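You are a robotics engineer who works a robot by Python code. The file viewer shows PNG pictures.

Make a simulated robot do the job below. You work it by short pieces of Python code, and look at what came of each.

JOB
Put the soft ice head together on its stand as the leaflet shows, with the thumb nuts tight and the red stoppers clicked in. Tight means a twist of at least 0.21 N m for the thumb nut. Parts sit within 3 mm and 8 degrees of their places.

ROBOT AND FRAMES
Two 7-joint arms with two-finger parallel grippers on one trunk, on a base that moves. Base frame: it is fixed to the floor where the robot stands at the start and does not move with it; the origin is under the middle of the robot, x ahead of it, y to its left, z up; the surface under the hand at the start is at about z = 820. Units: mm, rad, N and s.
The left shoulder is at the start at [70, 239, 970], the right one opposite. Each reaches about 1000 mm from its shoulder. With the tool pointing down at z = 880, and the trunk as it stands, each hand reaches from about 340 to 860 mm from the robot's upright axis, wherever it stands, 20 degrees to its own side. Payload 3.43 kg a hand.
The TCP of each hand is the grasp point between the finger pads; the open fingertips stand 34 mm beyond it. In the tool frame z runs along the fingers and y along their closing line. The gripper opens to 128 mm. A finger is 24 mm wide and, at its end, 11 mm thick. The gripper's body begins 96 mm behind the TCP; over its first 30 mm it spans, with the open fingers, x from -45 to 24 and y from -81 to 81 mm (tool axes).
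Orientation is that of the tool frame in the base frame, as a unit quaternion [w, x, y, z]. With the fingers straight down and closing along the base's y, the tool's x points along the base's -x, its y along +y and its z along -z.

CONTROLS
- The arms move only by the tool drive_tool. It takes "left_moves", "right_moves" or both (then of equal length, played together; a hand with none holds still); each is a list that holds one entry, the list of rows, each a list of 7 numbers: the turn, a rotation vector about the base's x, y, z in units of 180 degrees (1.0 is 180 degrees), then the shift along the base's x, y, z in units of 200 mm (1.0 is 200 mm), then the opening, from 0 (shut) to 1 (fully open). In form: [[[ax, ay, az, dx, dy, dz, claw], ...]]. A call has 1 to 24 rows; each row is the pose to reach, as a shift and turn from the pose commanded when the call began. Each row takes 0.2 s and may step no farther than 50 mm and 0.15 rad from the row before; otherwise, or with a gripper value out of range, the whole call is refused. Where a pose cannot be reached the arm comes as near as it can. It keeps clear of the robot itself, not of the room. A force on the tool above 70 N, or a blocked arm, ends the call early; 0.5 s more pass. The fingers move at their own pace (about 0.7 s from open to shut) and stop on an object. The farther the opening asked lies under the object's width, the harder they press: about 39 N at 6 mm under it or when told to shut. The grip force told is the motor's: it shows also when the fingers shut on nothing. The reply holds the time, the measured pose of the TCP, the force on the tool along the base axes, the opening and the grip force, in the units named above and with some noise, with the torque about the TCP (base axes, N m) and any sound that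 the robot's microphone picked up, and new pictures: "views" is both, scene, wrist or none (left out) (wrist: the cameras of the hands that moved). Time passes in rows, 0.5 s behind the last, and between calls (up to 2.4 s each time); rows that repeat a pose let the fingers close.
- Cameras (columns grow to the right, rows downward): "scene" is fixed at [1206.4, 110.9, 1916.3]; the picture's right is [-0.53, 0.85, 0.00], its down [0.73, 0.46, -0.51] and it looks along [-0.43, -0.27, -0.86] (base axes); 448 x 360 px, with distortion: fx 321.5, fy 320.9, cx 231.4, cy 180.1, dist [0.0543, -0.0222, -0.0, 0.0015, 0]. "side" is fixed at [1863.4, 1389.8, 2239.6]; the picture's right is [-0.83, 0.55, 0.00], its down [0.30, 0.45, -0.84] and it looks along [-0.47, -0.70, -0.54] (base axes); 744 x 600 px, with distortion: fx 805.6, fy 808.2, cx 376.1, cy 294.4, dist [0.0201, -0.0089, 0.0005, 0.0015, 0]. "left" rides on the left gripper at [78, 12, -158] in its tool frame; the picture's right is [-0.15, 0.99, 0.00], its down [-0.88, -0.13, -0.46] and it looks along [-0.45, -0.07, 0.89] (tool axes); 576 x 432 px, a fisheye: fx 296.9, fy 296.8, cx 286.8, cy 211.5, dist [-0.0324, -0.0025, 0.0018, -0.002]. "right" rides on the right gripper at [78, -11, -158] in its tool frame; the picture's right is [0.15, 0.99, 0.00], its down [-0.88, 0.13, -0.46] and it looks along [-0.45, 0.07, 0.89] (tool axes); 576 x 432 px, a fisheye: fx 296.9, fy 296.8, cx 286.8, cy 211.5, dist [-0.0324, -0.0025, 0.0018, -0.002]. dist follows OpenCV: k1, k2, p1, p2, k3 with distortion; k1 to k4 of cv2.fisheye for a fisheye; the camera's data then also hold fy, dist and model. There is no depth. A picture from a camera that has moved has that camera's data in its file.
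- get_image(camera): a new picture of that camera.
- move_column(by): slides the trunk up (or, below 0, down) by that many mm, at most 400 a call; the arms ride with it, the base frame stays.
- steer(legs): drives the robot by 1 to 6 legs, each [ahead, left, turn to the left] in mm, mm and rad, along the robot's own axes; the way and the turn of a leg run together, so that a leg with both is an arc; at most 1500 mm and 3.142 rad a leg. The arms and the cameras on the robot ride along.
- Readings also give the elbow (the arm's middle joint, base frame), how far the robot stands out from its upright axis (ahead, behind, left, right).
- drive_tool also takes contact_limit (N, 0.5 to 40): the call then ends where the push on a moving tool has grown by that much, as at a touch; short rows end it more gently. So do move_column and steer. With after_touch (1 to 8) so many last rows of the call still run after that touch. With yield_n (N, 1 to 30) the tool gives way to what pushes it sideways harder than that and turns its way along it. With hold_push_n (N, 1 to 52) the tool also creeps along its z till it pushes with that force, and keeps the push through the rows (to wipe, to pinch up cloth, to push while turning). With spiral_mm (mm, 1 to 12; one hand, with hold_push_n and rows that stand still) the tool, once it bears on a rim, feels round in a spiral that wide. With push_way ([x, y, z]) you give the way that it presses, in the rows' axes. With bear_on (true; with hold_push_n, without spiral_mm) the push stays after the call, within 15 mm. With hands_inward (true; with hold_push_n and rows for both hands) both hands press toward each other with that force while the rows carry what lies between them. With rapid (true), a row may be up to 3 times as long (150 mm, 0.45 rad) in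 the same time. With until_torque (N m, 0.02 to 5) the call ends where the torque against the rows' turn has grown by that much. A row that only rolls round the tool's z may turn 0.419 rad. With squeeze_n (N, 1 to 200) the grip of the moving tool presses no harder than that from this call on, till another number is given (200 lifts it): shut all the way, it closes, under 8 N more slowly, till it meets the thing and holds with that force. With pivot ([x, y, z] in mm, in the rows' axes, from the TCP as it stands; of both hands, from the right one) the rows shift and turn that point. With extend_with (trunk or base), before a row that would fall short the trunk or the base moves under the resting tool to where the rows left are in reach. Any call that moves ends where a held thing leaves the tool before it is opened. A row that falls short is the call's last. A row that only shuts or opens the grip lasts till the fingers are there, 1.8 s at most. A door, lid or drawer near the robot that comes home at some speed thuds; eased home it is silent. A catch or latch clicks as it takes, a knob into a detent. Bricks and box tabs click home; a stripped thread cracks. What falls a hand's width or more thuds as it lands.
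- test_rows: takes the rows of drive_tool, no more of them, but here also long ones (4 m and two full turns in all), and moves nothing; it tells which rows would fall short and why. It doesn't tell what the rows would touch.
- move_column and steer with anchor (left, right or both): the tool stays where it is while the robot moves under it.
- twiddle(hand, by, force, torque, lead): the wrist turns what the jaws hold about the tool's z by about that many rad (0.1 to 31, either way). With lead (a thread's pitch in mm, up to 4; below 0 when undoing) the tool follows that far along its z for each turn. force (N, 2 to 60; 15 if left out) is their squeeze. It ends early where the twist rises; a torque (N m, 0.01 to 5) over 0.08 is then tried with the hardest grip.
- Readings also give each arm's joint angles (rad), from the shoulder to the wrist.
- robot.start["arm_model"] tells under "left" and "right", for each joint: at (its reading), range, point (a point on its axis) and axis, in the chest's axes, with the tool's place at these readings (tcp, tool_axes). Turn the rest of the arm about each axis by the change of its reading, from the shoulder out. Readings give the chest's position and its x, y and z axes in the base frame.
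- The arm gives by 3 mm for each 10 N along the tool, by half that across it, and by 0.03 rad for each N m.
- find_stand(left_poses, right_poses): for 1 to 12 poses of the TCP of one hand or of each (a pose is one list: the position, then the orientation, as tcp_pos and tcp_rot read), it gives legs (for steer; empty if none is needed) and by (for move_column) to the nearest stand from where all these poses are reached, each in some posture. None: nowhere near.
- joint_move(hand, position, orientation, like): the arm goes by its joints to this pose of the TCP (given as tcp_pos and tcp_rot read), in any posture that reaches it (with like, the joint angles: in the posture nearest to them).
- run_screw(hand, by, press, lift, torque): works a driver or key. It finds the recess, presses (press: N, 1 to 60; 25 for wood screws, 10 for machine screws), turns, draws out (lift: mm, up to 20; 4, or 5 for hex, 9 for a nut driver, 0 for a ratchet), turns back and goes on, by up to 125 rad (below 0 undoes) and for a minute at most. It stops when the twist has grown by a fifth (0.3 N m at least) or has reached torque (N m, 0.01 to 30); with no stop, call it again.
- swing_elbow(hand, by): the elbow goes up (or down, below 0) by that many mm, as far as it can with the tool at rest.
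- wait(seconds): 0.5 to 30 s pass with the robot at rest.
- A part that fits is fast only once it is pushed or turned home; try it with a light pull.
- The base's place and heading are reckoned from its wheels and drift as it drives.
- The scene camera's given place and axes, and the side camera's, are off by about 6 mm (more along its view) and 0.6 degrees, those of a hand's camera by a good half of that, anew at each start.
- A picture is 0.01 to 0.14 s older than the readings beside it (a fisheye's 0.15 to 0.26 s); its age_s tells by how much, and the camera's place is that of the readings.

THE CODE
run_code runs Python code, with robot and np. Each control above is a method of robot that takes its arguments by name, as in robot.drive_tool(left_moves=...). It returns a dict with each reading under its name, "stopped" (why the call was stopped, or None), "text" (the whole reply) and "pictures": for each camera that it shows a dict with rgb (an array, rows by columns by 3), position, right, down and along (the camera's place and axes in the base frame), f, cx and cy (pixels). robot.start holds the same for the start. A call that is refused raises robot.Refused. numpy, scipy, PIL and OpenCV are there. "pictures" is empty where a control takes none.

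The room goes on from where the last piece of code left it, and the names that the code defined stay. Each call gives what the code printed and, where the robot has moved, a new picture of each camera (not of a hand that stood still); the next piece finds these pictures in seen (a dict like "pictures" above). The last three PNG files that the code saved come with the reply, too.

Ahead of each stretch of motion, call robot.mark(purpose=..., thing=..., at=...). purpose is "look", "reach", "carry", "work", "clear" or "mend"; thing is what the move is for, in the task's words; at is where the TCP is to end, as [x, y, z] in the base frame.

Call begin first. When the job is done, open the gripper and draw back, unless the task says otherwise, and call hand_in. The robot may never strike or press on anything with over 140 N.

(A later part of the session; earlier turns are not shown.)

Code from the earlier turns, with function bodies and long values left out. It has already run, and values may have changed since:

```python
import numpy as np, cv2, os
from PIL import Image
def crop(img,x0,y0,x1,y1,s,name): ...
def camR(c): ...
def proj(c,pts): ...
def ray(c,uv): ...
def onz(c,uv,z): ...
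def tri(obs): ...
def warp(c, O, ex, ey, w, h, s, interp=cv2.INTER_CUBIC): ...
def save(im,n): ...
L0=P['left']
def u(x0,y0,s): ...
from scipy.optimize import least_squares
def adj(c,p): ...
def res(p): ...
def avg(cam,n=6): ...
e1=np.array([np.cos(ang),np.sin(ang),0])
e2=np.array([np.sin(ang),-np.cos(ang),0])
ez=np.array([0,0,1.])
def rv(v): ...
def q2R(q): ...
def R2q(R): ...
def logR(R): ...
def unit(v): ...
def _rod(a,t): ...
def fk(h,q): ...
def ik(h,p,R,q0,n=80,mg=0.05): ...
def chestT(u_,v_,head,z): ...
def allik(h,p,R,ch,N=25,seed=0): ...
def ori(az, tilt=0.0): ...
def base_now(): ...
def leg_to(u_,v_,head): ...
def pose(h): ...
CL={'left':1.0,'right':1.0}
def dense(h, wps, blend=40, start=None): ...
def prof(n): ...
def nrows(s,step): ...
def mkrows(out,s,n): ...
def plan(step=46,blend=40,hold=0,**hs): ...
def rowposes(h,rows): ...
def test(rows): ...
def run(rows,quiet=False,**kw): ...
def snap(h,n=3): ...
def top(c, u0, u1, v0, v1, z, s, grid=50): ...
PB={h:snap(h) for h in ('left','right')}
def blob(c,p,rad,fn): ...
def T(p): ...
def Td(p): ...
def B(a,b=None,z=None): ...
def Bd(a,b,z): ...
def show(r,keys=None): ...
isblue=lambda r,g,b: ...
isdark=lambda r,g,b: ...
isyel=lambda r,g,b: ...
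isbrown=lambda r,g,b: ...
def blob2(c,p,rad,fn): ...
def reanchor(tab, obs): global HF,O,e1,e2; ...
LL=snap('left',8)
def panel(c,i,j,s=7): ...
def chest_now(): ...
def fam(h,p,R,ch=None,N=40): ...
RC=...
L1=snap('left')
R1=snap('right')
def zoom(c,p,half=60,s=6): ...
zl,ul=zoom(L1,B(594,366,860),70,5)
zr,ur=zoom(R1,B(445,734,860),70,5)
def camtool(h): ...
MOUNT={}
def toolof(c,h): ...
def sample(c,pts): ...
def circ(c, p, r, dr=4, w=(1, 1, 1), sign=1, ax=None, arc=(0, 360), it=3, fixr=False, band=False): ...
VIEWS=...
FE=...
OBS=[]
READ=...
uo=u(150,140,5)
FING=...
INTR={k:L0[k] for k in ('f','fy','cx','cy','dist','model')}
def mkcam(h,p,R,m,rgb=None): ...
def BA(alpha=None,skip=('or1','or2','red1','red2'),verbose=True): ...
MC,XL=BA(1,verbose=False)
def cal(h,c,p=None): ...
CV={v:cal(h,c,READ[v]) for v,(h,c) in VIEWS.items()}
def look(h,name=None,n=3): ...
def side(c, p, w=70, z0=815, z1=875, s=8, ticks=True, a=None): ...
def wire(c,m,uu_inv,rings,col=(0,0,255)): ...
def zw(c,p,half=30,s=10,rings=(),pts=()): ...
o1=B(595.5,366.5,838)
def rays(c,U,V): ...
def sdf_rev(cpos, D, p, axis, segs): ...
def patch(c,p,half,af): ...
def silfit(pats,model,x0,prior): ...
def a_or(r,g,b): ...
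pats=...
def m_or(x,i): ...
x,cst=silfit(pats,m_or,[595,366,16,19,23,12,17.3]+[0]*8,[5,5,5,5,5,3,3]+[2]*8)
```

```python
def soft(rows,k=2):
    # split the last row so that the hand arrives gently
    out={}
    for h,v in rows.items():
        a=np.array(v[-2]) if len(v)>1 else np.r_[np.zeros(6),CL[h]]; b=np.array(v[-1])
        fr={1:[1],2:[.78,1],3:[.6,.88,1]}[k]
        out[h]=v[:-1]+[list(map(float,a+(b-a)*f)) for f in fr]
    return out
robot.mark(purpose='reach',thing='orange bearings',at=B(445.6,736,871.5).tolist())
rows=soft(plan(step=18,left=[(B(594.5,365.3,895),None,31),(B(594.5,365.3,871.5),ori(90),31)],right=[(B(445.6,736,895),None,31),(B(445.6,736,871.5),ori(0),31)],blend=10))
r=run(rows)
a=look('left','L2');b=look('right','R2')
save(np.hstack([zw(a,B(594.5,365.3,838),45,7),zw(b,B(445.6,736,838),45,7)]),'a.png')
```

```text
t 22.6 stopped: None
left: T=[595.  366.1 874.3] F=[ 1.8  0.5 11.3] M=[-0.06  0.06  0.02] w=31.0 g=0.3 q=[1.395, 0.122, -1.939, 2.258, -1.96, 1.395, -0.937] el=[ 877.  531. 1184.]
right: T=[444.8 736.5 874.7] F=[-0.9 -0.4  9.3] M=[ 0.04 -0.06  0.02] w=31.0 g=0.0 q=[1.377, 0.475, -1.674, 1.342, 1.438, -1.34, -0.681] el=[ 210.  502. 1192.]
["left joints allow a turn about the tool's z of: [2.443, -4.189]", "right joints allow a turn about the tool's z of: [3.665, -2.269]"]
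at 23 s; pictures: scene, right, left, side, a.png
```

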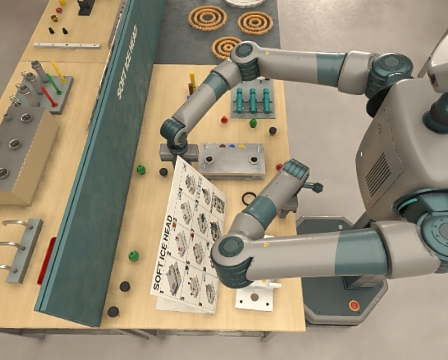

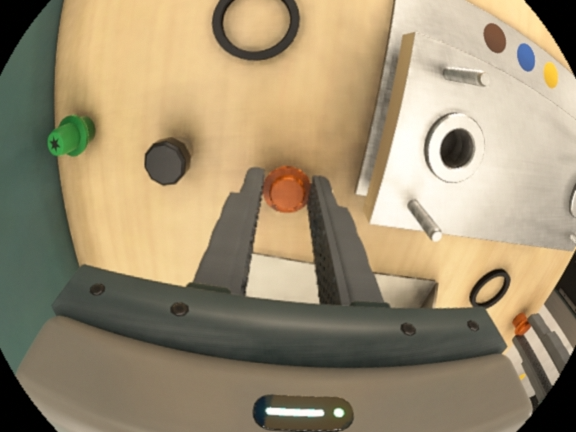

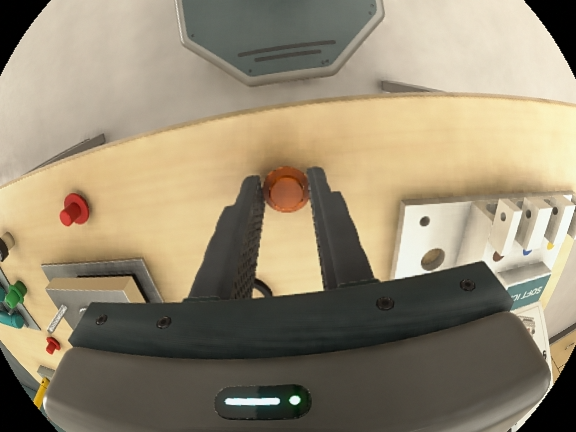

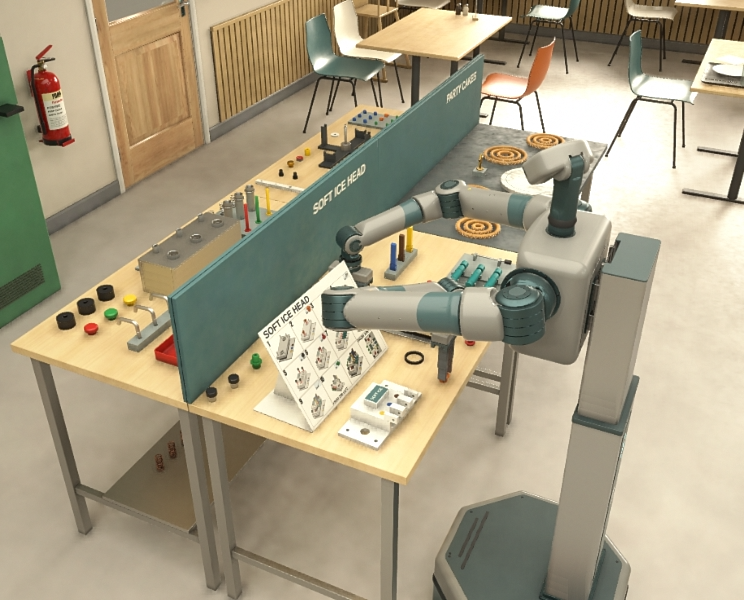

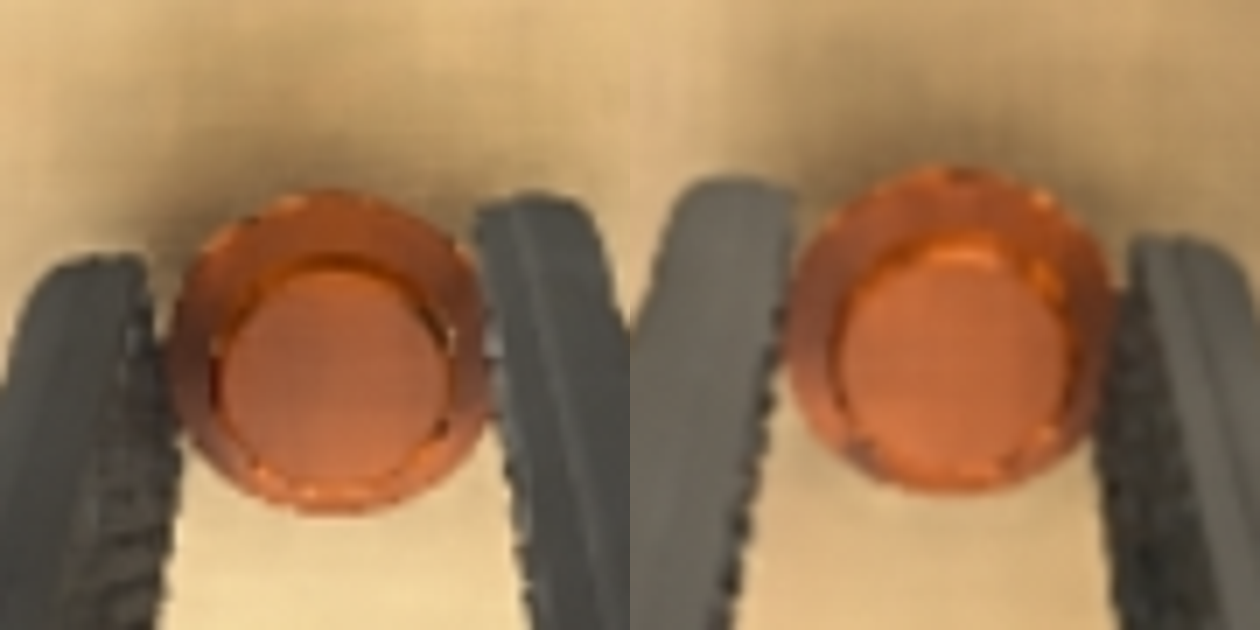

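```python
for v in ['R1','R2','RC','RB','LB']:
    for z in (871,875):
        p,r,e=circ(CV[v],B(388,641,z),12.8,dr=2.5); print(v,z,T(p),round(r,2),round(e,2))
crop(CV['R2']['rgb'],400,50,500,250,6,'a.png');crop(CV['R1']['rgb'],370,50,576,240,6,'b.png'); crop(LL['rgb'],30,130,100,180,12,'c.png')
```

```text
R1 871 [388.26 640.56 871.  ] 12.93 0.1
R1 875 [387.87 642.56 875.  ] 12.68 0.1
R2 871 [388.79 637.24 871.  ] 13.4 0.14
R2 875 [388.24 640.01 875.  ] 13.06 0.14
RC 871 [388.41 640.91 871.  ] 12.64 0.23
RC 875 [387.16 640.81 875.  ] 12.53 0.22
RB 871 [388.01 640.6  871.  ] 11.91 0.15
RB 875 [387.14 639.55 875.  ] 11.87 0.16
LB 871 [387.97 640.53 871.  ] 12.31 0.2
LB 875 [389.56 640.08 875.  ] 12.28 0.2
at 23 s; pictures: a.png, b.png, c.png
```

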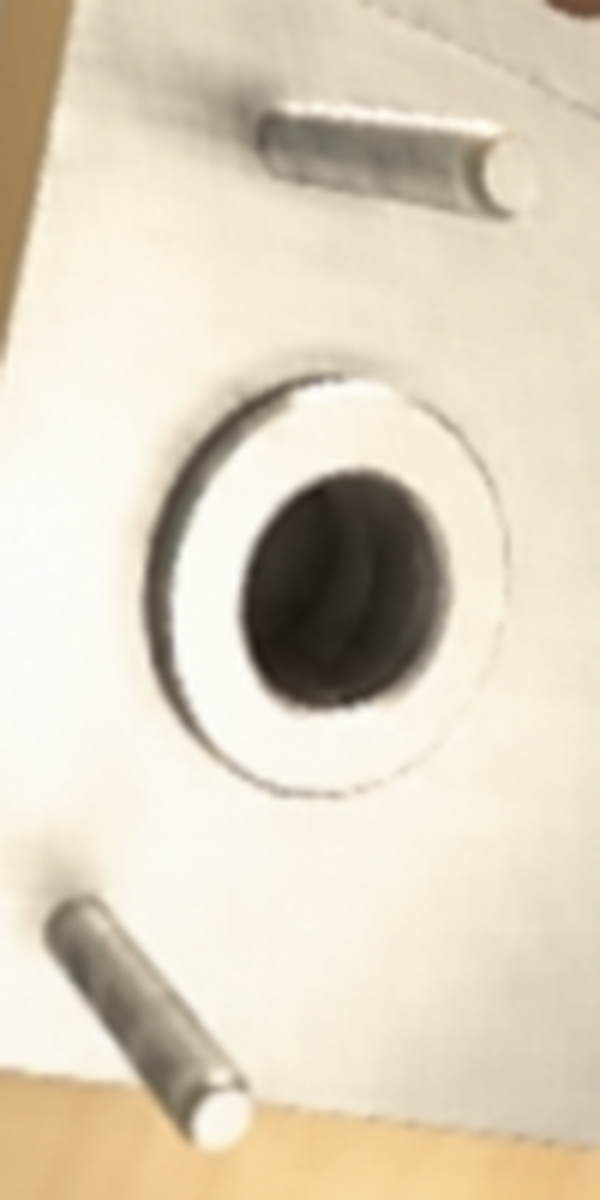

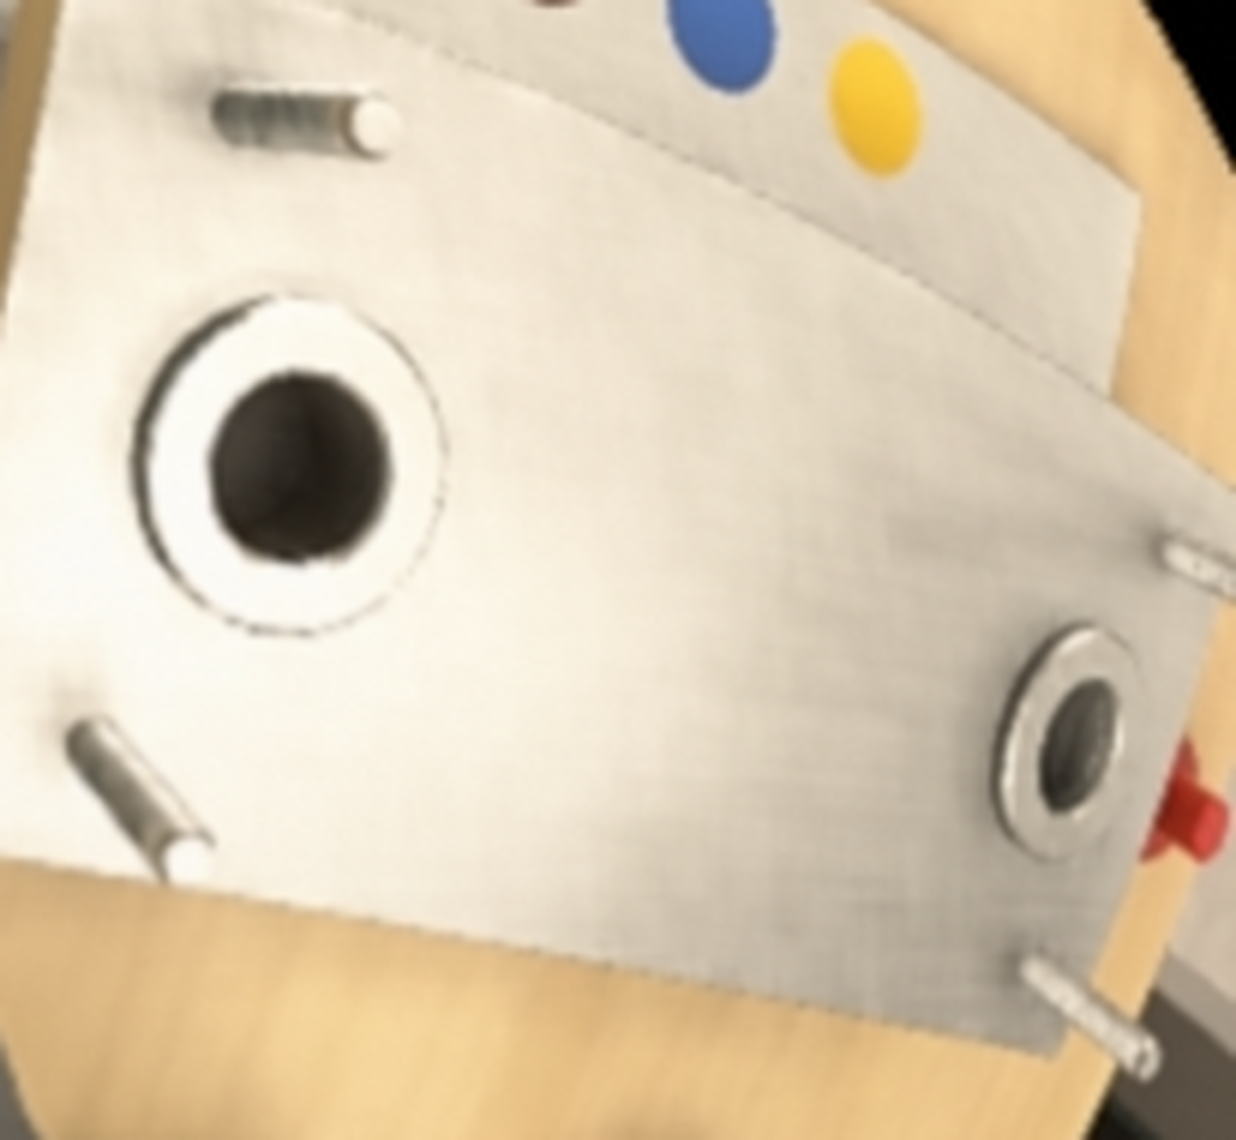

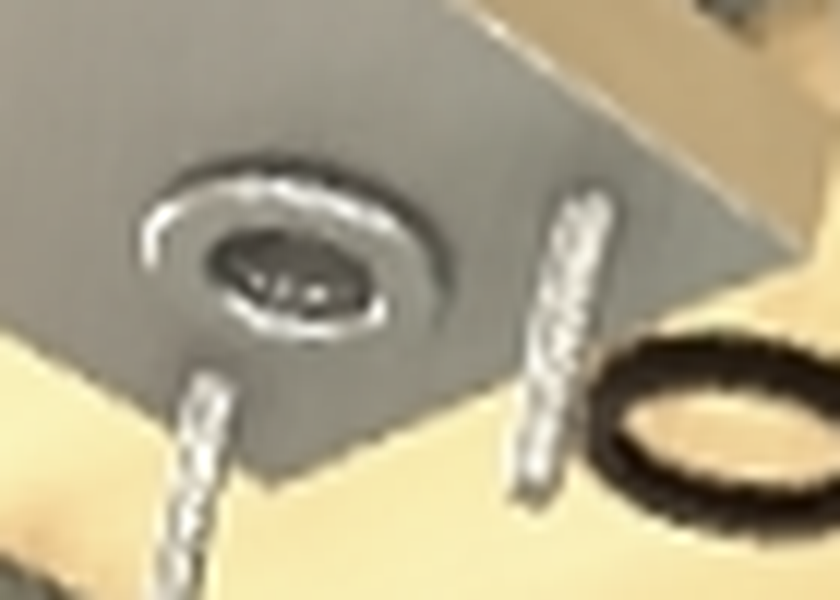

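```python
for v,h in (('L2','left'),('R2','right')):
    p,R=toolof(CV[v]['raw'],h); print(v,T(p),T(pose(h)[0]),np.degrees(Td(logR(R@ori(90 if h=='left' else 0).T))),np.degrees(Td(logR(pose(h)[1]@ori(90 if h=='left' else 0).T))))
for v,h in (('L1','left'),('R1','right')):
    p,R=toolof(VIEWS[v][1],h); print(v,T(p),T(READ[v]),np.degrees(Td(logR(R@ori(90 if h=='left' else 0).T))))
for v in ['R1','R2','RC']:
    print(v,[ (k,np.round(T(circ(CV[v],B(*FE[k][0][:2],FE[k][0][2]-1),FE[k][1],**FE[k][2])[0])[:2],1).tolist()) for k in ['blue','brown','yellow','ring1','ring2']])
    p,r,e=circ(CV[v],B(431,818,855),15,dr=4); print('nut',T(p),r,e)
```

```text
L2 [594.55 366.54 873.97] [594.97 366.1  874.3 ] [-0.15  0.14  0.01] [-0.05  0.16 -0.05]
R2 [443.73 736.11 875.45] [444.82 736.55 874.7 ] [-0.24  0.07  0.06] [-0.14  0.08 -0.02]
L1 [595.68 366.33 920.13] [594.44 364.91 919.4 ] [-0.15 -0.16  0.1 ]
R1 [445.09 735.69 922.03] [445.69 733.64 922.7 ] [-0.15 -0.03  0.09]
R1 [('blue', [293.0, 552.8]), ('brown', [292.9, 592.8]), ('yellow', [293.1, 512.7]), ('ring1', [333.3, 773.5]), ('ring2', [535.0, 484.9])]
nut [431.6  817.41 855.  ] 15.190497751016986 0.29617817729263596
R2 [('blue', [291.0, 547.9]), ('brown', [290.9, 589.1]), ('yellow', [291.2, 506.6]), ('ring1', [332.4, 774.2]), ('ring2', [538.5, 479.3])]
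nut [432.51 819.02 855.  ] 15.554074065643686 0.3586801257885348
RC [('blue', [292.3, 551.9]), ('brown', [292.2, 592.4]), ('yellow', [292.5, 511.6]), ('ring1', [332.3, 773.9]), ('ring2', [536.7, 482.0])]
nut [429.51 816.31 855.  ] 17.660690182026368 0.5714774686097499
at 23 s; pictures: none, as the robot has not moved
```

```python
a3=look('left','L2b');b3=look('right','R2b')
for v,h in (('L2b','left'),('R2b','right')):
    p,R=toolof(CV[v]['raw'],h); print(v,T(p),CV[v]['raw']['age_s'],np.abs(CV[v]['rgb'].astype(int)-CV[v[:2]]['rgb']).mean())
def pnp(c,ks,X=None,rot=False):
    X=X or XL; ob=[proj(c,circ(c,X[k],FE[k][1],**FE[k][2])[0]) for k in ks]
    f=lambda x:np.r_[np.concatenate([proj(adj(c,np.r_[x[3:],x[:3]]),X[k])-o for k,o in zip(ks,ob)])/.3,x[3:]/(0.002 if rot else 1e-5)]
    s=least_squares(f,np.zeros(6),x_scale=[1,1,1,.002,.002,.002]); return Td(s.x[:3]),np.degrees(Td(s.x[3:])),np.round(s.fun[:-3]*.3,1)
for v in ['R1','R2','R2b','RC']: print(v,*pnp(CV[v],['blue','brown','yellow','ring1','ring2','holeF'],rot=True))
for v in ['L1','L2','L2b']:
    print(v,[(np.round(T(q[0])[:2],1).tolist(),round(q[1],1)) for q in [circ(CV[v],B(395,355,828),16,w=(0,1,0)),circ(CV[v],B(722,457,833),12,dr=5),circ(CV[v],B(702,413,833),4.5,dr=4)]])
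save(np.hstack([zw(a3,B(594.5,365.3,838),45,7),zw(b3,B(445.6,736,838),45,7)]),'a.png')
save(np.hstack([zw(CV['R2'],B(594.5,365.3,845),25,12),zw(b3,B(594.5,365.3,845),25,12)]),'b.png')
```

```text
L2b [594.55 366.54 873.97] 0.182 8.500939053926611
R2b [443.73 736.11 875.45] 0.189 1.7629860039437586
R1 [-0.26  0.08  0.12] [ 0.    0.03 -0.04] [-0.  -0.  -0.1 -0.  -0.   0.   0.1 -0.1  0.   0.1 -0.   0.1]
R2 [-0.27 -0.22 -4.83] [-0.07  0.08 -0.02] [-0.2 -0.  -0.1 -0.  -0.2 -0.1  0.1 -0.2  0.1  0.2  0.1  0.3]
R2b [-0.27 -0.22 -4.84] [-0.07  0.08 -0.02] [-0.2 -0.  -0.1 -0.  -0.2 -0.1  0.1 -0.2  0.1  0.2  0.1  0.3]
RC [ 0.6  -0.31 -1.47] [-0.03 -0.03  0.05] [ 0.  -0.   0.1 -0.   0.1 -0.  -0.1  0.2 -0.1 -0.2 -0.  -0. ]
L1 [([395.3, 354.4], np.float64(16.5)), ([715.7, 453.1], np.float64(12.4)), ([702.4, 410.4], np.float64(4.6))]
L2 [([395.3, 358.0], np.float64(16.7)), ([718.7, 458.7], np.float64(12.7)), ([705.1, 415.3], np.float64(4.8))]
L2b [([395.3, 358.0], np.float64(16.7)), ([718.7, 458.7], np.float64(12.7)), ([705.1, 415.3], np.float64(4.7))]
at 23 s; pictures: a.png, b.png
```

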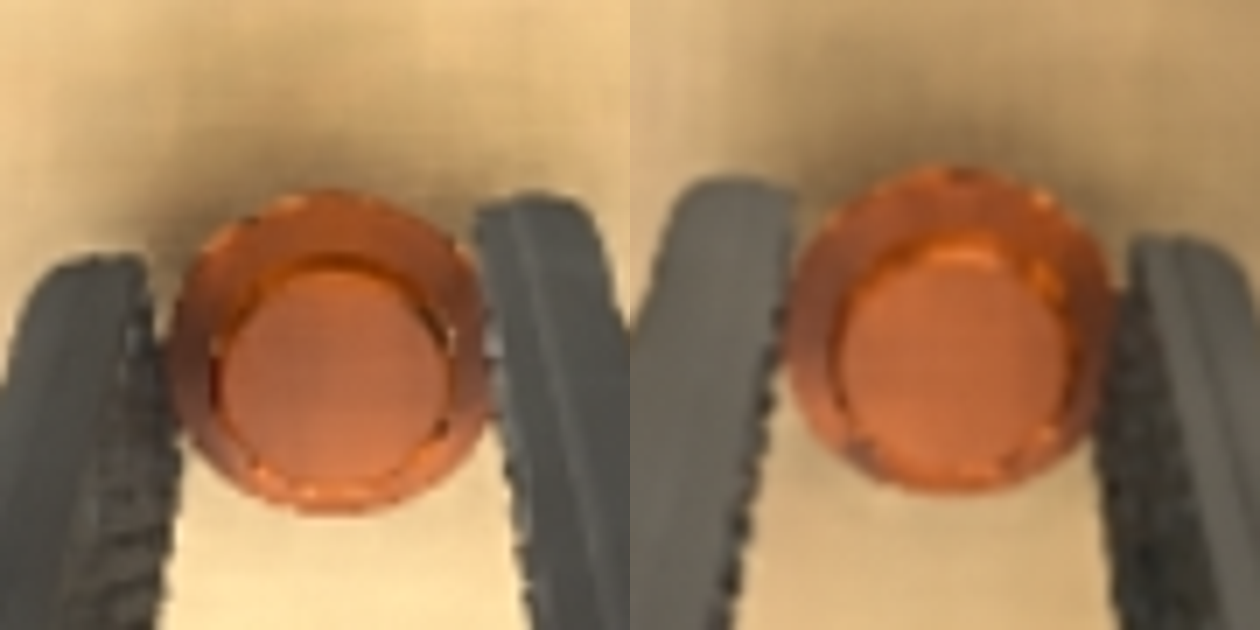

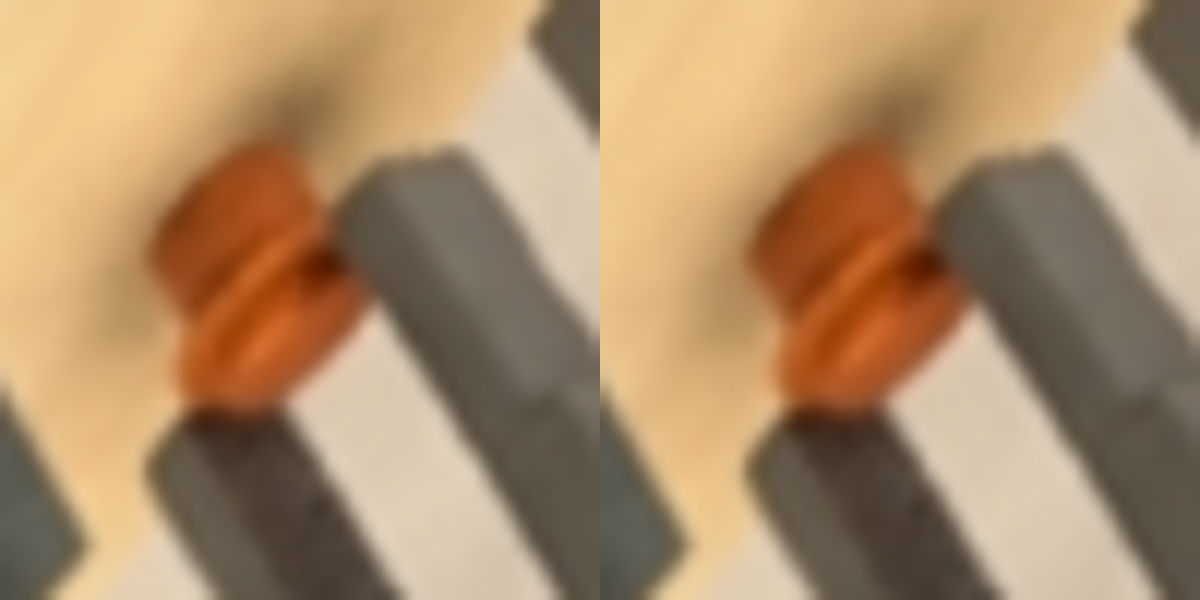

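```python
r=show(robot.wait(seconds=0.5))
a3=look('left','L2c');b3=look('right','R2c')
for v,h in (('L2c','left'),('R2c','right')):
    p,R=toolof(CV[v]['raw'],h); print(v,T(p),np.degrees(Td(logR(R@ori(90 if h=='left' else 0).T))))
for v in ['R2c']: print(v,*pnp(CV[v],['blue','brown','yellow','ring1','ring2','holeF'],rot=True))
for v in ['L2c']:
    print(v,[(np.round(T(q[0])[:2],1).tolist(),round(q[1],1)) for q in [circ(CV[v],B(395,355,828),16,w=(0,1,0)),circ(CV[v],B(722,457,833),12,dr=5),circ(CV[v],B(702,413,833),4.5,dr=4)]])
print(r['text'])
```

```text
t 23.1 stopped: None
left: T=[594.9 366.  874.3] F=[ 0.9 -0.3 10.9] M=[-0.05  0.05  0.02] w=31.0 g=0.1 q=[1.395, 0.122, -1.937, 2.257, -1.958, 1.395, -0.937] el=[ 877.  531. 1184.]
right: T=[444.9 736.6 874.7] F=[-0.6  0.2  9.9] M=[ 0.   -0.07  0.  ] w=31.0 g=0.0 q=[1.379, 0.475, -1.674, 1.34, 1.438, -1.342, -0.681] el=[ 210.  502. 1192.]
L2c [594.53 366.54 873.91] [-0.1   0.12  0.02]
R2c [443.81 736.07 875.46] [-0.21  0.07  0.05]
R2c [-0.31 -0.19 -4.82] [-0.06  0.09 -0.02] [-0.2 -0.  -0.1 -0.  -0.2 -0.1  0.1 -0.2  0.1  0.2  0.1  0.3]
L2c [([395.4, 358.0], np.float64(16.5)), ([718.9, 458.9], np.float64(12.7)), ([705.1, 415.4], np.float64(4.6))]
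time_s: 23.1
left_tcp_pos: [710.1, 9.6, 874.3]
left_tcp_rot: [0.001, 0.471, 0.882, 0.001]
left_ft_force: [0.6, 0.8, 10.9]
left_mean force: [1.94, 0.61, 11.74]
left_ft_torque: [-0.01, -0.07, 0.02]
left_gripper_width: 31.0
left_grasp_force: 0.1
left_joint angles: [1.395, 0.122, -1.937, 2.257, -1.958, 1.395, -0.937]
left_elbow: [1035.7, 29.7, 1184.2]
right_tcp_pos: [791.9, -381.7, 874.7]
right_tcp_rot: [0.001, -0.291, 0.957, -0.001]
right_ft_force: [-0.4, -0.5, 9.9]
right_mean force: [-0.83, -0.79, 9.65]
right_ft_torque: [-0.04, 0.06, 0.0]
right_gripper_width: 31.0
right_grasp_force: 0.0
right_joint angles: [1.379, 0.475, -1.674, 1.34, 1.438, -1.342, -0.681]
right_elbow: [466.4, -317.7, 1192.1]
trunk travel left (down, up): [-750.0, 190.0]
robot x, y, heading: [548.5, 292.3, -0.982]
stands out: [758.0, 299.0, 346.0, 485.0]
chest position: [550.0, 287.4, 1269.2]
chest axes: [[0.5566, -0.8308, -0.003], [0.8308, 0.5566, 0.0005], [0.0013, -0.0028, 1.0]]
at 23 s; pictures: scene, side
```

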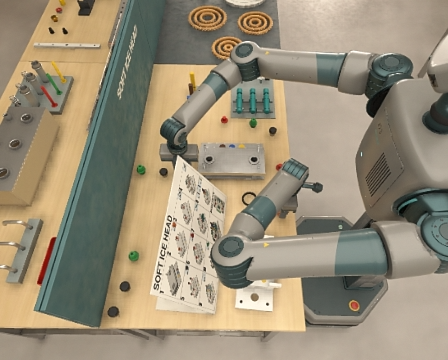

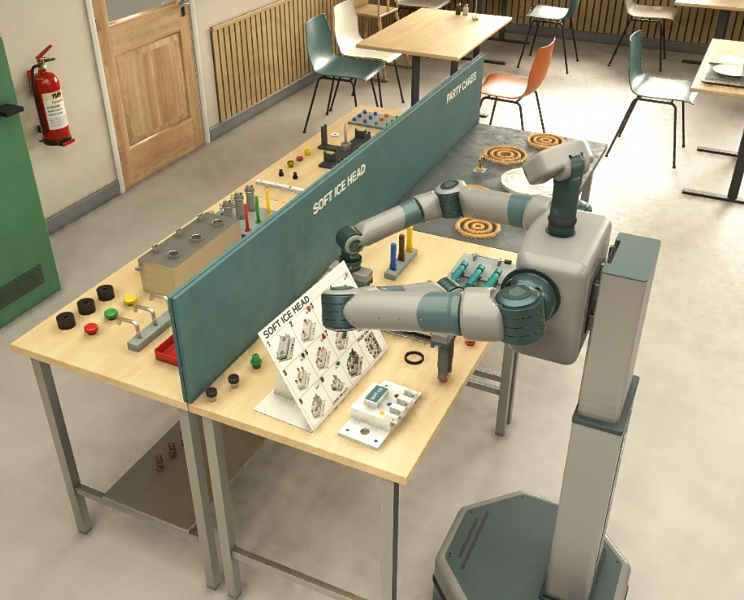

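```python
def rel(h,d,claw=None):
    c=CL[h] if claw is None else claw/128
    return [0.,0.,0.,*map(float,Bd(*d)/200),float(c)]
robot.mark(purpose='reach',thing='orange bearings',at=B(445,736,875).tolist())
r=run({'left':[rel('left',(0,0,3.6)),rel('left',(0,0,3.6),0),rel('left',(0,0,3.6),0)],'right':[rel('right',(0,0,3.3)),rel('right',(0,0,3.3),0),rel('right',(0,0,3.3),0)]})
pL,pR=T(pose('left')[0]),T(pose('right')[0])
if 19<r['left_gripper_width']<26 and 19<r['right_gripper_width']<26:
    rows=plan(step=40,hold=1,blend=[35,25],left=[(B(pL+[0,0,105]),None),(B(388.7,463.6,985),None),(B(388.7,463.6,950),ori(90))],right=[(B(pR+[0,0,110]),None),(B(388.2,640.7,985),None),(B(388.2,640.7,950),ori(0))])
    test(rows)
```

```text
t 24.0 stopped: None
left: T=[594.9 366.2 874.6] F=[ 0.3 -0.6  3.1] M=[ 0.   -0.06  0.01] w=22.4 g=38.6 q=[1.396, 0.124, -1.937, 2.262, -1.958, 1.395, -0.935] el=[ 877.  531. 1184.]
right: T=[444.6 737.4 874.3] F=[-0.2  1.1  3.3] M=[-0.06  0.01  0.03] w=22.0 g=39.3 q=[1.379, 0.473, -1.672, 1.339, 1.443, -1.347, -0.682] el=[ 209.  499. 1193.]
["left joints allow a turn about the tool's z of: [2.443, -4.189]", "right joints allow a turn about the tool's z of: [3.665, -2.269]"]
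12 rows; every row is in reach
at 24 s; pictures: scene, right, left, side
```

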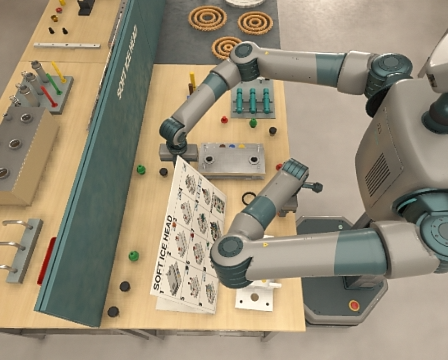

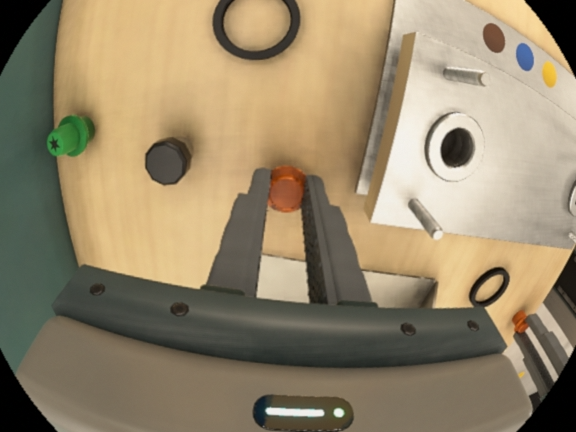

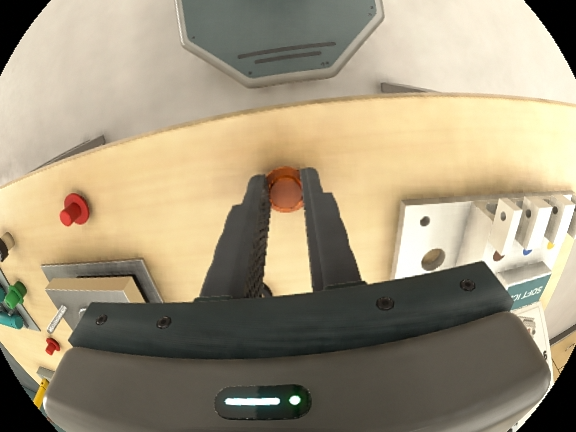

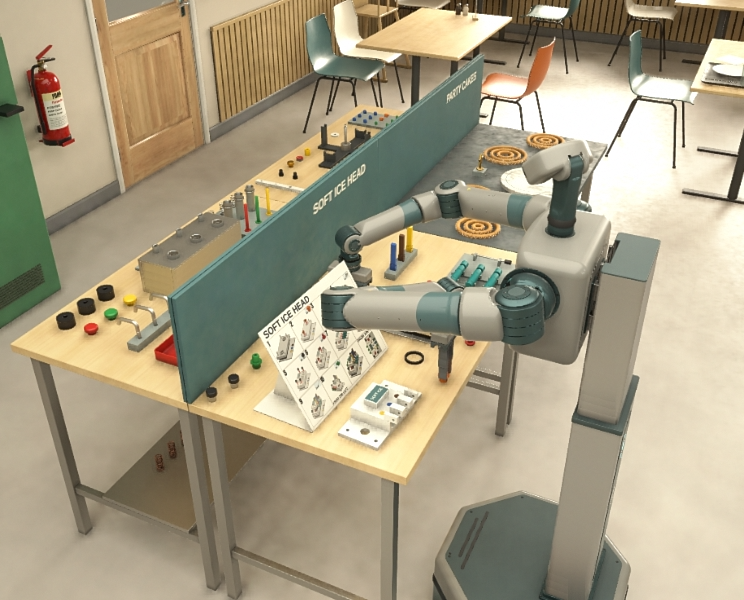

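```python
robot.mark(purpose='carry',thing='orange bearings',at=B(388.5,640.7,910).tolist())
rows=plan(step=40,hold=1,blend=45,left=[(B(pL+[0,0,104]),None),(B(388.7,463.6,980),ori(90))],right=[(B(pR+[0,0,106]),None),(B(388.2,640.7,980),ori(0))])
r=run(rows)
a=look('left','L3');b=look('right','R3')
save(np.hstack([zw(a,B(388,463,890),55,6),zw(b,B(388,640,890),55,6)]),'a.png')
```

```text
t 26.6 stopped: None
left: T=[389.4 464.8 978.8] F=[1.5 0.1 1.1] M=[-0.01  0.02  0.01] w=22.4 g=39.3 q=[1.562, -0.246, -1.698, 1.6, -1.585, 1.449, -1.292] el=[ 720.  522. 1260.]
right: T=[387.  640.3 978. ] F=[ 0.   0.1 -0.7] M=[ 0.01 -0.01  0.01] w=21.8 g=39.2 q=[1.531, 0.747, -1.648, 1.822, 1.508, -1.48, -0.483] el=[ 110.  448. 1250.]
["left joints allow a turn about the tool's z of: [1.571, -4.363]", "right joints allow a turn about the tool's z of: [3.491, -2.443]"]
at 27 s; pictures: scene, right, left, side, a.png
```

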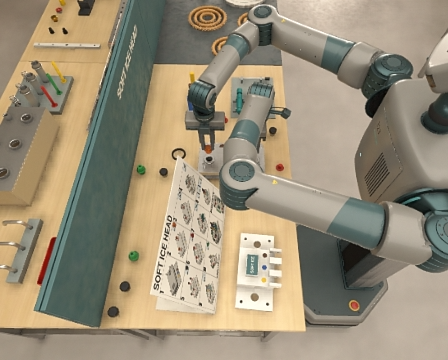

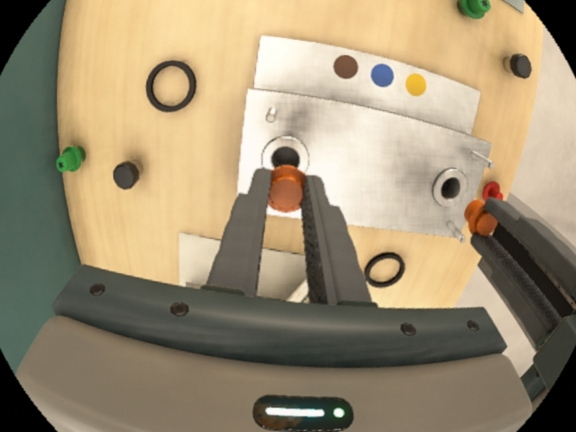

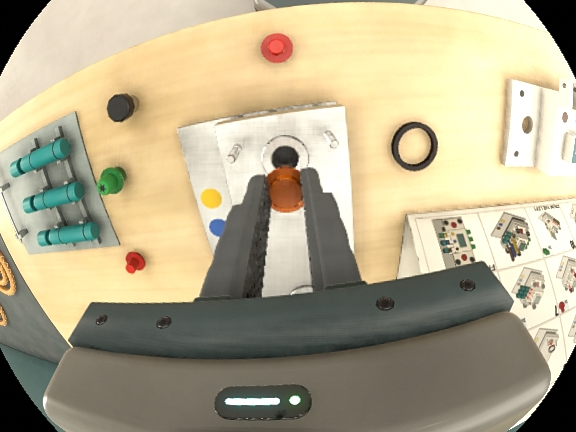

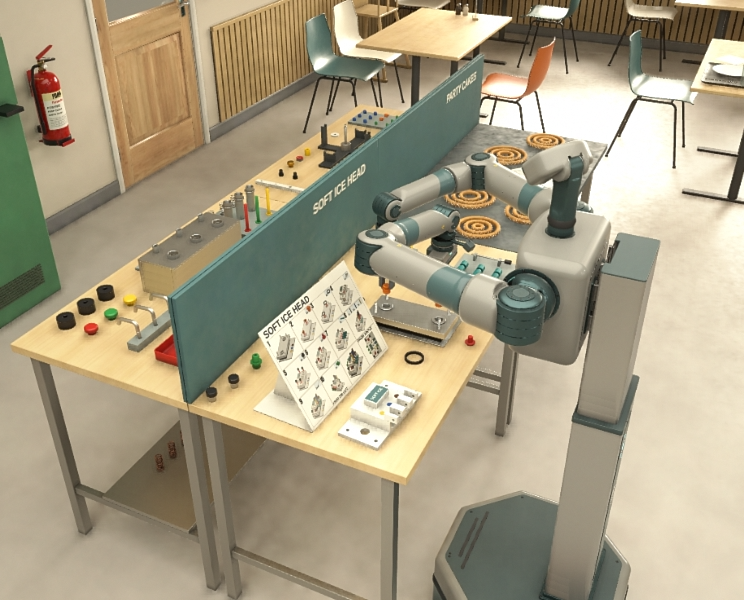

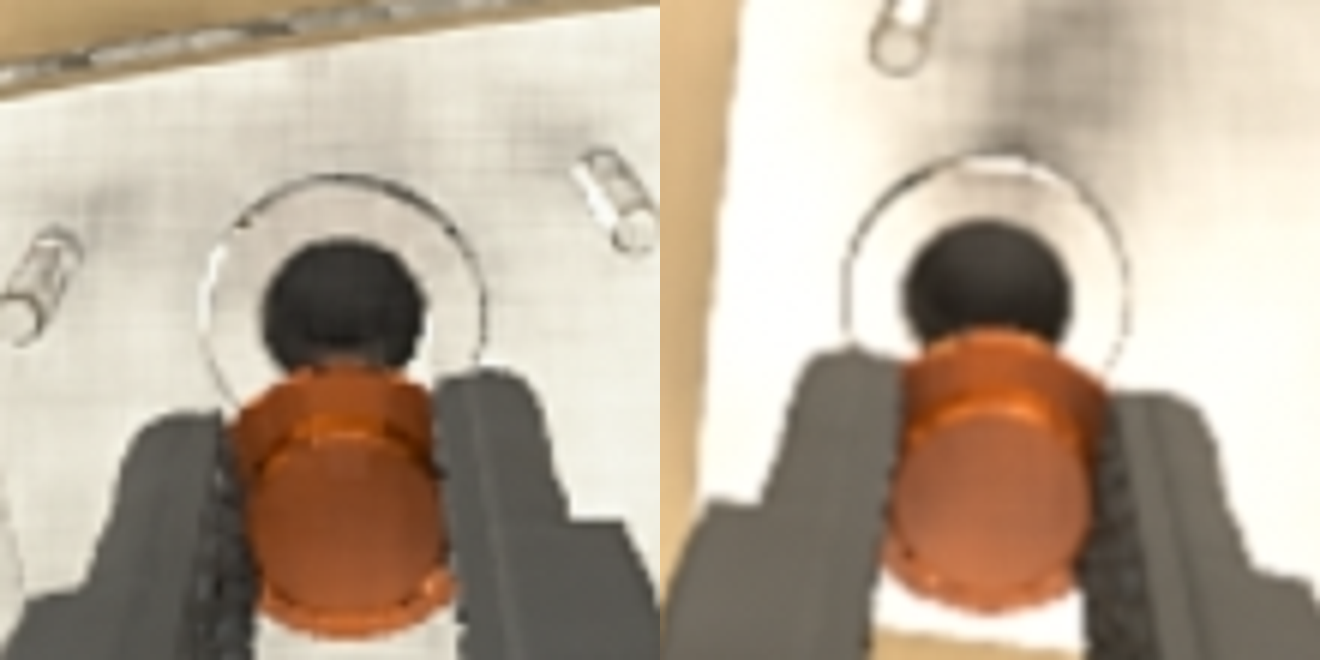

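```python
VW={}
def addview(name,h,raw,read,feats,sig=0.8,mdir=None):
    VW[name]=dict(h=h,raw=raw,read=np.array(read,float),cam=toolof(raw,h),feats=feats,sig=sig,mdir=mdir,obs={})
FE.update({'hh1':((717,455,833),12.3,dict(dr=5)),'hs1':((703.5,412,833),4.5,dict(dr=3)),'nut2':((432,818,855),15,dict(dr=3)),'nut1':((221,377,855),15,dict(dr=3))})
XL.update({k:B(FE[k][0]) for k in FE if k not in XL})
def feat(c,k,arc=None):
    kw=dict(FE[k][2])
    if arc: kw['arc']=arc
    return circ(c,XL[k],FE[k][1],**kw)
def viewcam(n,off=True):
    w=VW[n]; return mkcam(w['h'],w['read']+(w.get('off',0) if off else 0),w['cam'][1],MC[w['h']],w['raw']['rgb'])
def detect(n,pr=False):
    w=VW[n]; c=viewcam(n)
    for k in w['feats']:
        k,arc=(k,None) if isinstance(k,str) else k
        p,r,e=feat(c,k,arc); w['obs'][k]=proj(c,p)
        if pr: print(' ',n,k,T(p),round(r,1),round(e,2))
addview('LB','left',PB['left'],READ['LB'],'blue brown yellow ring1 ring2 holeF holeN hh1'.split(),1.5)
addview('RB','right',PB['right'],READ['RB'],'blue brown yellow ring1 ring2 holeF holeN hh1'.split(),1.5)
addview('LL','left',LL,READ['LL'],['ring1'],1,Bd(0.1,0.3,-1))
addview('RC','right',RC,READ['RC'],'blue brown yellow ring1 ring2 holeF holeN'.split(),1.5)
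addview('L1','left',L1,READ['L1'],['hh1','hs1'],1,Bd(-.4,-.5,-.8))
addview('R1','right',R1,READ['R1'],'blue brown yellow ring1 ring2 holeF holeN'.split(),1,Bd(0,0,-1))
addview('L2','left',CV['L2c']['raw'],CV['L2c']['tool'][0],['hh1','hs1'])
addview('R2','right',CV['R2c']['raw'],CV['R2c']['tool'][0],'blue brown yellow ring1 ring2 holeF'.split())
addview('L3','left',a['raw'],a['tool'][0],['yellow','ring2','hh1','hs1',('holeN',(165,375))])
addview('R3','right',b['raw'],b['tool'][0],['blue','brown','yellow','ring1','ring2','holeN',('holeF',(75,285))])
for n in VW: detect(n,n in('L3','R3'))
def BA2(names=None,fixM=False,pr=True):
    global MC
    names=names or list(VW); ks=sorted({k for n in names for k in VW[n]['obs']}); X0=np.array([XL[k] for k in ks]); nk=len(ks); nv=len(names)
    def res(x,info=False):
        M={'left':x[:6],'right':x[6:12]}; X=X0+x[14:14+3*nk].reshape(-1,3); Dv=x[14+3*nk:].reshape(-1,6); r=[];inf={}
        for n,d in zip(names,Dv):
            w=VW[n]; c=mkcam(w['h'],w['read']+d[:3],rv(d[3:])@w['cam'][1],M[w['h']])
            e=proj(c,X[[ks.index(k) for k in w['obs']]])-np.array(list(w['obs'].values())); r+=list(e.ravel()/0.25); inf[n]=e
            dd=d[:3].copy()
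            if w['mdir'] is not None: m=unit(w['mdir']); dd=dd-m*(dd@m)*0.85
            r+=list(dd/w['sig'])+list(d[3:]/0.0012)
        for h,(fx,fy),uv in FING: r+=list((proj(mkcam(h,np.zeros(3),np.eye(3),M[h]),[fx+np.sign(fx)*x[12],fy+np.sign(fy)*x[13],34])-uv)/0.8)
        for h in M: r+=list(M[h][:3]/0.005)+list(M[h][3:]/2.5) if not fixM else list((M[h][:3]-MC[h][:3])/1e-4)+list((M[h][3:]-MC[h][3:])/.03)
        r+=list(x[14:14+3*nk]/15)
        return inf if info else np.array(r)
    x0=np.r_[MC['left'],MC['right'],-.5,1.5,np.zeros(3*nk+6*nv)]
    s=least_squares(res,x0,x_scale=np.r_[[.005]*3,[2]*3,[.005]*3,[2]*3,1,1,[2]*(3*nk),[1,1,1,.002,.002,.002]*nv],loss='soft_l1'); x=s.x
    MC={'left':x[:6],'right':x[6:12]}
    for i,k in enumerate(ks): XL[k]=X0[i]+x[14+3*i:17+3*i]
    inf=res(x,True)
    for n,d in zip(names,x[14+3*nk:].reshape(-1,6)):
        VW[n]['off']=d[:3]; VW[n]['rot']=d[3:]
        if pr: print(n,'off',Td(d[:3]),'cam-read',Td(VW[n]['cam'][0]-VW[n]['read']),'rot',np.degrees(Td(d[3:])),'maxres',np.abs(inf[n]).max().round(1))
    print('cost',round(s.cost,1),'L',np.degrees(x[:3]),x[3:6],'R',np.degrees(x[6:9]),x[9:12],x[12:14])
    print({k:np.round(T(XL[k]),1).tolist() for k in ks})
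BA2()
```

```text
L3 yellow [292.11 515.21 821.53] 12.9 0.08
  L3 ring2 [539.46 484.81 818.95] 26.2 0.11
  L3 hh1 [719.76 458.88 833.  ] 12.6 0.15
  L3 hs1 [705.75 415.8  833.  ] 4.6 0.13
  L3 holeN [388.91 466.29 870.89] 12.8 0.08
  R3 blue [292.02 551.09 821.68] 12.9 0.06
  R3 brown [291.9  591.77 821.7 ] 12.9 0.05
  R3 yellow [292.07 510.22 821.53] 12.9 0.06
  R3 ring1 [332.51 774.05 821.97] 25.9 0.11
  R3 ring2 [539.13 480.01 818.95] 26.2 0.13
  R3 holeN [389.31 461.5  870.89] 12.7 0.18
  R3 holeF [388.77 640.91 871.25] 13.1 0.05
LB off [0.13 0.65 0.44] cam-read [-0.08  0.93  0.88] rot [-0.01 -0.    0.01] maxres 0.1
RB off [ 1.1  -0.17 -0.29] cam-read [-0.67 -0.29 -0.61] rot [0.   0.01 0.02] maxres 0.1
LL off [ 0.1   0.31 -1.36] cam-read [-0.13  0.22 -0.66] rot [ 0.  0. -0.] maxres 0.0
RC off [ 0.09  0.51 -0.16] cam-read [-1.71 -0.56  0.58] rot [-0.01 -0.    0.  ] maxres 0.1
L1 off [1.51 2.62 3.8 ] cam-read [1.24 1.42 0.73] rot [-0. -0. -0.] maxres 0.1
R1 off [-0.3  -0.06  4.38] cam-read [-0.6   2.06 -0.67] rot [ 0.02 -0.01 -0.02] maxres 0.1
L2 off [ 0.12 -0.35 -0.2 ] cam-read [-0.35  0.5  -0.39] rot [ 0. -0.  0.] maxres 0.0
R2 off [-0.04 -0.24 -0.31] cam-read [-1.09 -0.53  0.76] rot [0.   0.02 0.01] maxres 0.1
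L3 off [-0.19 -0.06 -0.02] cam-read [0.82 0.6  1.76] rot [ 0.01  0.01 -0.02] maxres 0.1
R3 off [0.16 0.21 0.45] cam-read [-1.78  1.35  0.67] rot [-0.02  0.   -0.01] maxres 0.2
cost 10.9 L [ 0.04 -0.06  0.05] [-0.75  1.38  2.07] R [-0.02 -0.17 -0.08] [-1.09  0.62  5.41] [-0.69  1.09]
{'blue': [293.6, 553.3, 825.6], 'brown': [293.6, 593.2, 825.4], 'hh1': [718.9, 458.3, 831.4], 'holeF': [388.6, 641.1, 874.3], 'holeN': [388.8, 465.3, 874.2], 'hs1': [705.4, 415.4, 831.0], 'ring1': [333.9, 773.7, 822.3], 'ring2': [536.6, 482.9, 822.9], 'yellow': [293.8, 513.3, 825.7]}
at 27 s; pictures: none, as the robot has not moved
```

```python
for n in VW: CV[n]=viewcam(n)
for n,h,k in (('L3','left','holeN'),('R3','right','holeF')):
    c=viewcam(n,False); p,R=c['tool']; ax=(R[:,0],R[:,1])
    pf=[]
    for z,arc in ((35.5,(-40,40)),(34,(140,220))):
        q,r,e=circ(c,p+R@[0,0,z],17.2,dr=2.5,w=(0,0.3,1),ax=ax,arc=arc,fixr=True); pf.append(R.T@(q-p))
    q,r,e=circ(c,XL[k],12.8,arc=(165,375) if h=='left' else (75,285))
    print(h,pf,'hole',T(q),r,'tool',T(p),'hole in tool',R.T@(q-p),'tilt',np.degrees(Td(logR(R@ori(90 if h=='left' else 0).T))))
```

```text
left [array([-2.91,  0.08, 35.5 ]), array([-2.36, -0.1 , 34.  ])] hole [388.96 465.35 874.22] 12.557470368951229 tool [389.35 464.82 978.8 ] hole in tool [ -0.66  -0.75 104.57] tilt [0.07 0.2  0.11]
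right [array([ 2.76, -4.5 , 35.5 ]), array([-1.31,  0.22, 34.  ])] hole [388.32 641.03 874.28] 12.814476050124778 tool [387.   640.35 978.  ] hole in tool [ -1.92  -0.77 103.71] tilt [ 0.06 -0.33 -0.38]
at 27 s; pictures: none, as the robot has not moved
```

```python
ims=[];HO={}
for n,n3,h in (('L2','L3','left'),('R2','R3','right')):
    c=viewcam(n,False); p,R=c['tool']; ax=(R[:,0],R[:,1])
    q,r,e=circ(c,p+R@[0,0,35],17.2,dr=3,w=(0,1,1),ax=ax); o=R.T@(q-p); print(h,o,r,e); HO[h]=o[0]
    c=viewcam(n3,False); p,R=c['tool']; ax=(R[:,0],R[:,1])
    ims.append(zw(c,p+R@[0,0,38],35,10,rings=[(p+R@[o[0],0,35],r,ax),(p+R@[o[0],0,28],12,ax)]))
save(np.hstack(ims),'a.png')
```

```text
left [-3.15  0.34 35.  ] 17.07397773095656 0.2594475942181589
right [-2.27  0.81 35.  ] 17.22738084081602 0.1963257234432021
at 27 s; pictures: a.png
```

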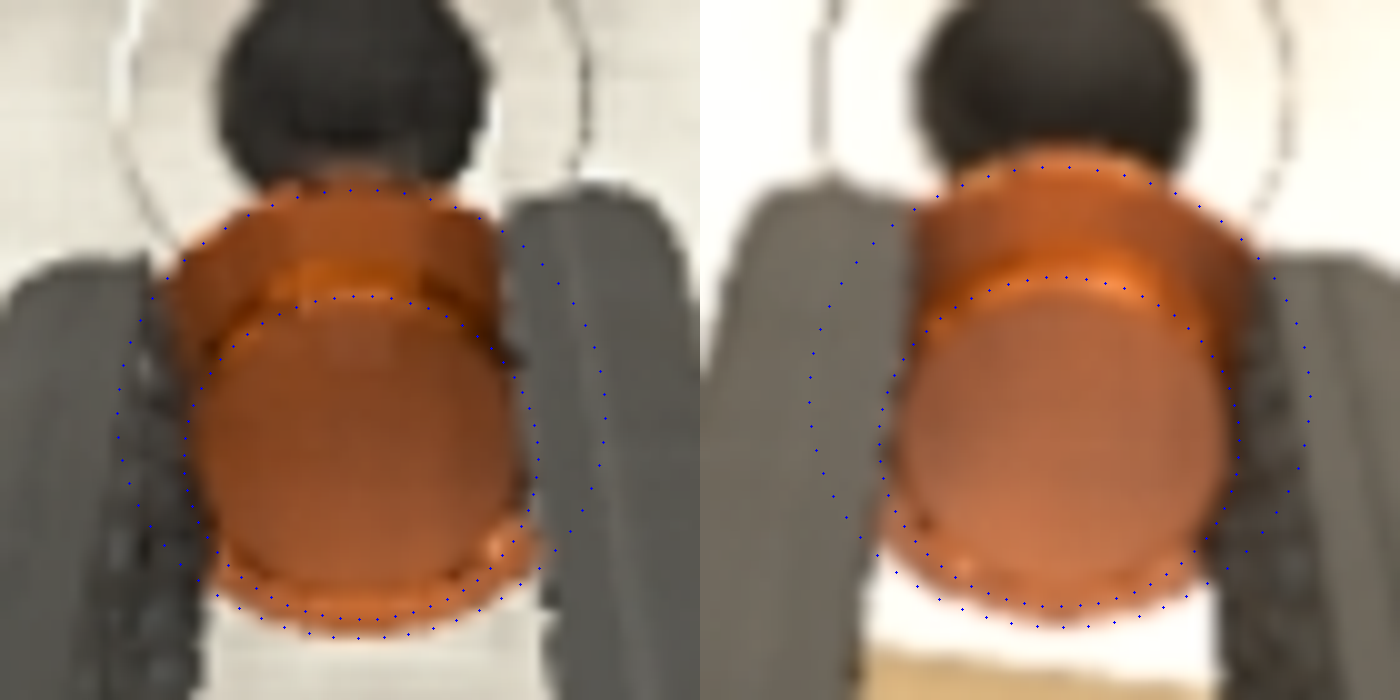

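```python
def line(h,p,R=None,step=3,claw=None):
    o,s=dense(h,[(p,R,claw)]); n=max(1,int(np.ceil(s[-1]/step)))
    X=[o[0]+(o[-1]-o[0])*(i+1)/n for i in range(n)]
    return [[*map(float,x[3:6]/np.pi),*map(float,(x[:3]-o[0,:3])/200),float(np.clip(x[6]/128,0,1))] for x in X]
tL=B(388.96,465.35,0)-ori(90)@[-2.7,0,0]; tR=B(388.3,641.0,0)-ori(0)@[-1.6,0.3,0]
r=run(plan(step=25,left=[(tL+932*ez,ori(90))],right=[(tR+932*ez,ori(0))]))
a_=line('left',tL+909*ez); b_=line('right',tR+909*ez); n=max(len(a_),len(b_))
a_+=[a_[-1]]*(n-len(a_)); b_+=[b_[-1]]*(n-len(b_))
r=run({'left':a_,'right':b_},contact_limit=8)
a=look('left');b=look('right')
save(np.hstack([zw(a,B(388,465,875),55,6),zw(b,B(388,641,875),55,6)]),'a.png')
```

```text
t 27.9 stopped: None
left: T=[389.3 463.  932.9] F=[ 0.4  0.1 -0.3] M=[-0.02 -0.   -0.02] w=22.4 g=39.4 q=[1.496, -0.25, -1.761, 1.587, -1.651, 1.395, -1.292] el=[ 719.  520. 1233.]
right: T=[388.5 639.5 931. ] F=[-0.3  0.1  0.1] M=[-0.07 -0.01 -0.01] w=21.8 g=39.1 q=[1.466, 0.737, -1.688, 1.796, 1.454, -1.403, -0.499] el=[ 115.  450. 1229.]
["left joints allow a turn about the tool's z of: [1.571, -4.538]", "right joints allow a turn about the tool's z of: [3.491, -2.443]"]
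t 29.4 stopped: stopped in row 5 (right hand): the force on the tool changed by as much as was asked; the commanded pose now lies on the row's line, as far along as the tool got
left: T=[388.3 462.1 923.3] F=[0.4 0.1 0.2] M=[-0.    0.02  0.  ] w=22.4 g=38.7 q=[1.482, -0.251, -1.777, 1.581, -1.665, 1.384, -1.292] el=[ 720.  517. 1225.]
right: T=[385.4 642.  925.5] F=[-0.6 -0.2  0.3] M=[-0.   -0.05  0.01] w=21.8 g=38.9 q=[1.457, 0.738, -1.686, 1.789, 1.445, -1.4, -0.506] el=[ 115.  448. 1227.]
["left joints allow a turn about the tool's z of: [1.571, -4.538]", "right joints allow a turn about the tool's z of: [3.491, -2.443]", "stopped in row 5 (right hand): the force on the tool changed by as much as was asked; the commanded pose now lies on the row's line, as far along as the tool got"]
at 29 s; pictures: scene, right, left, side, a.png
```

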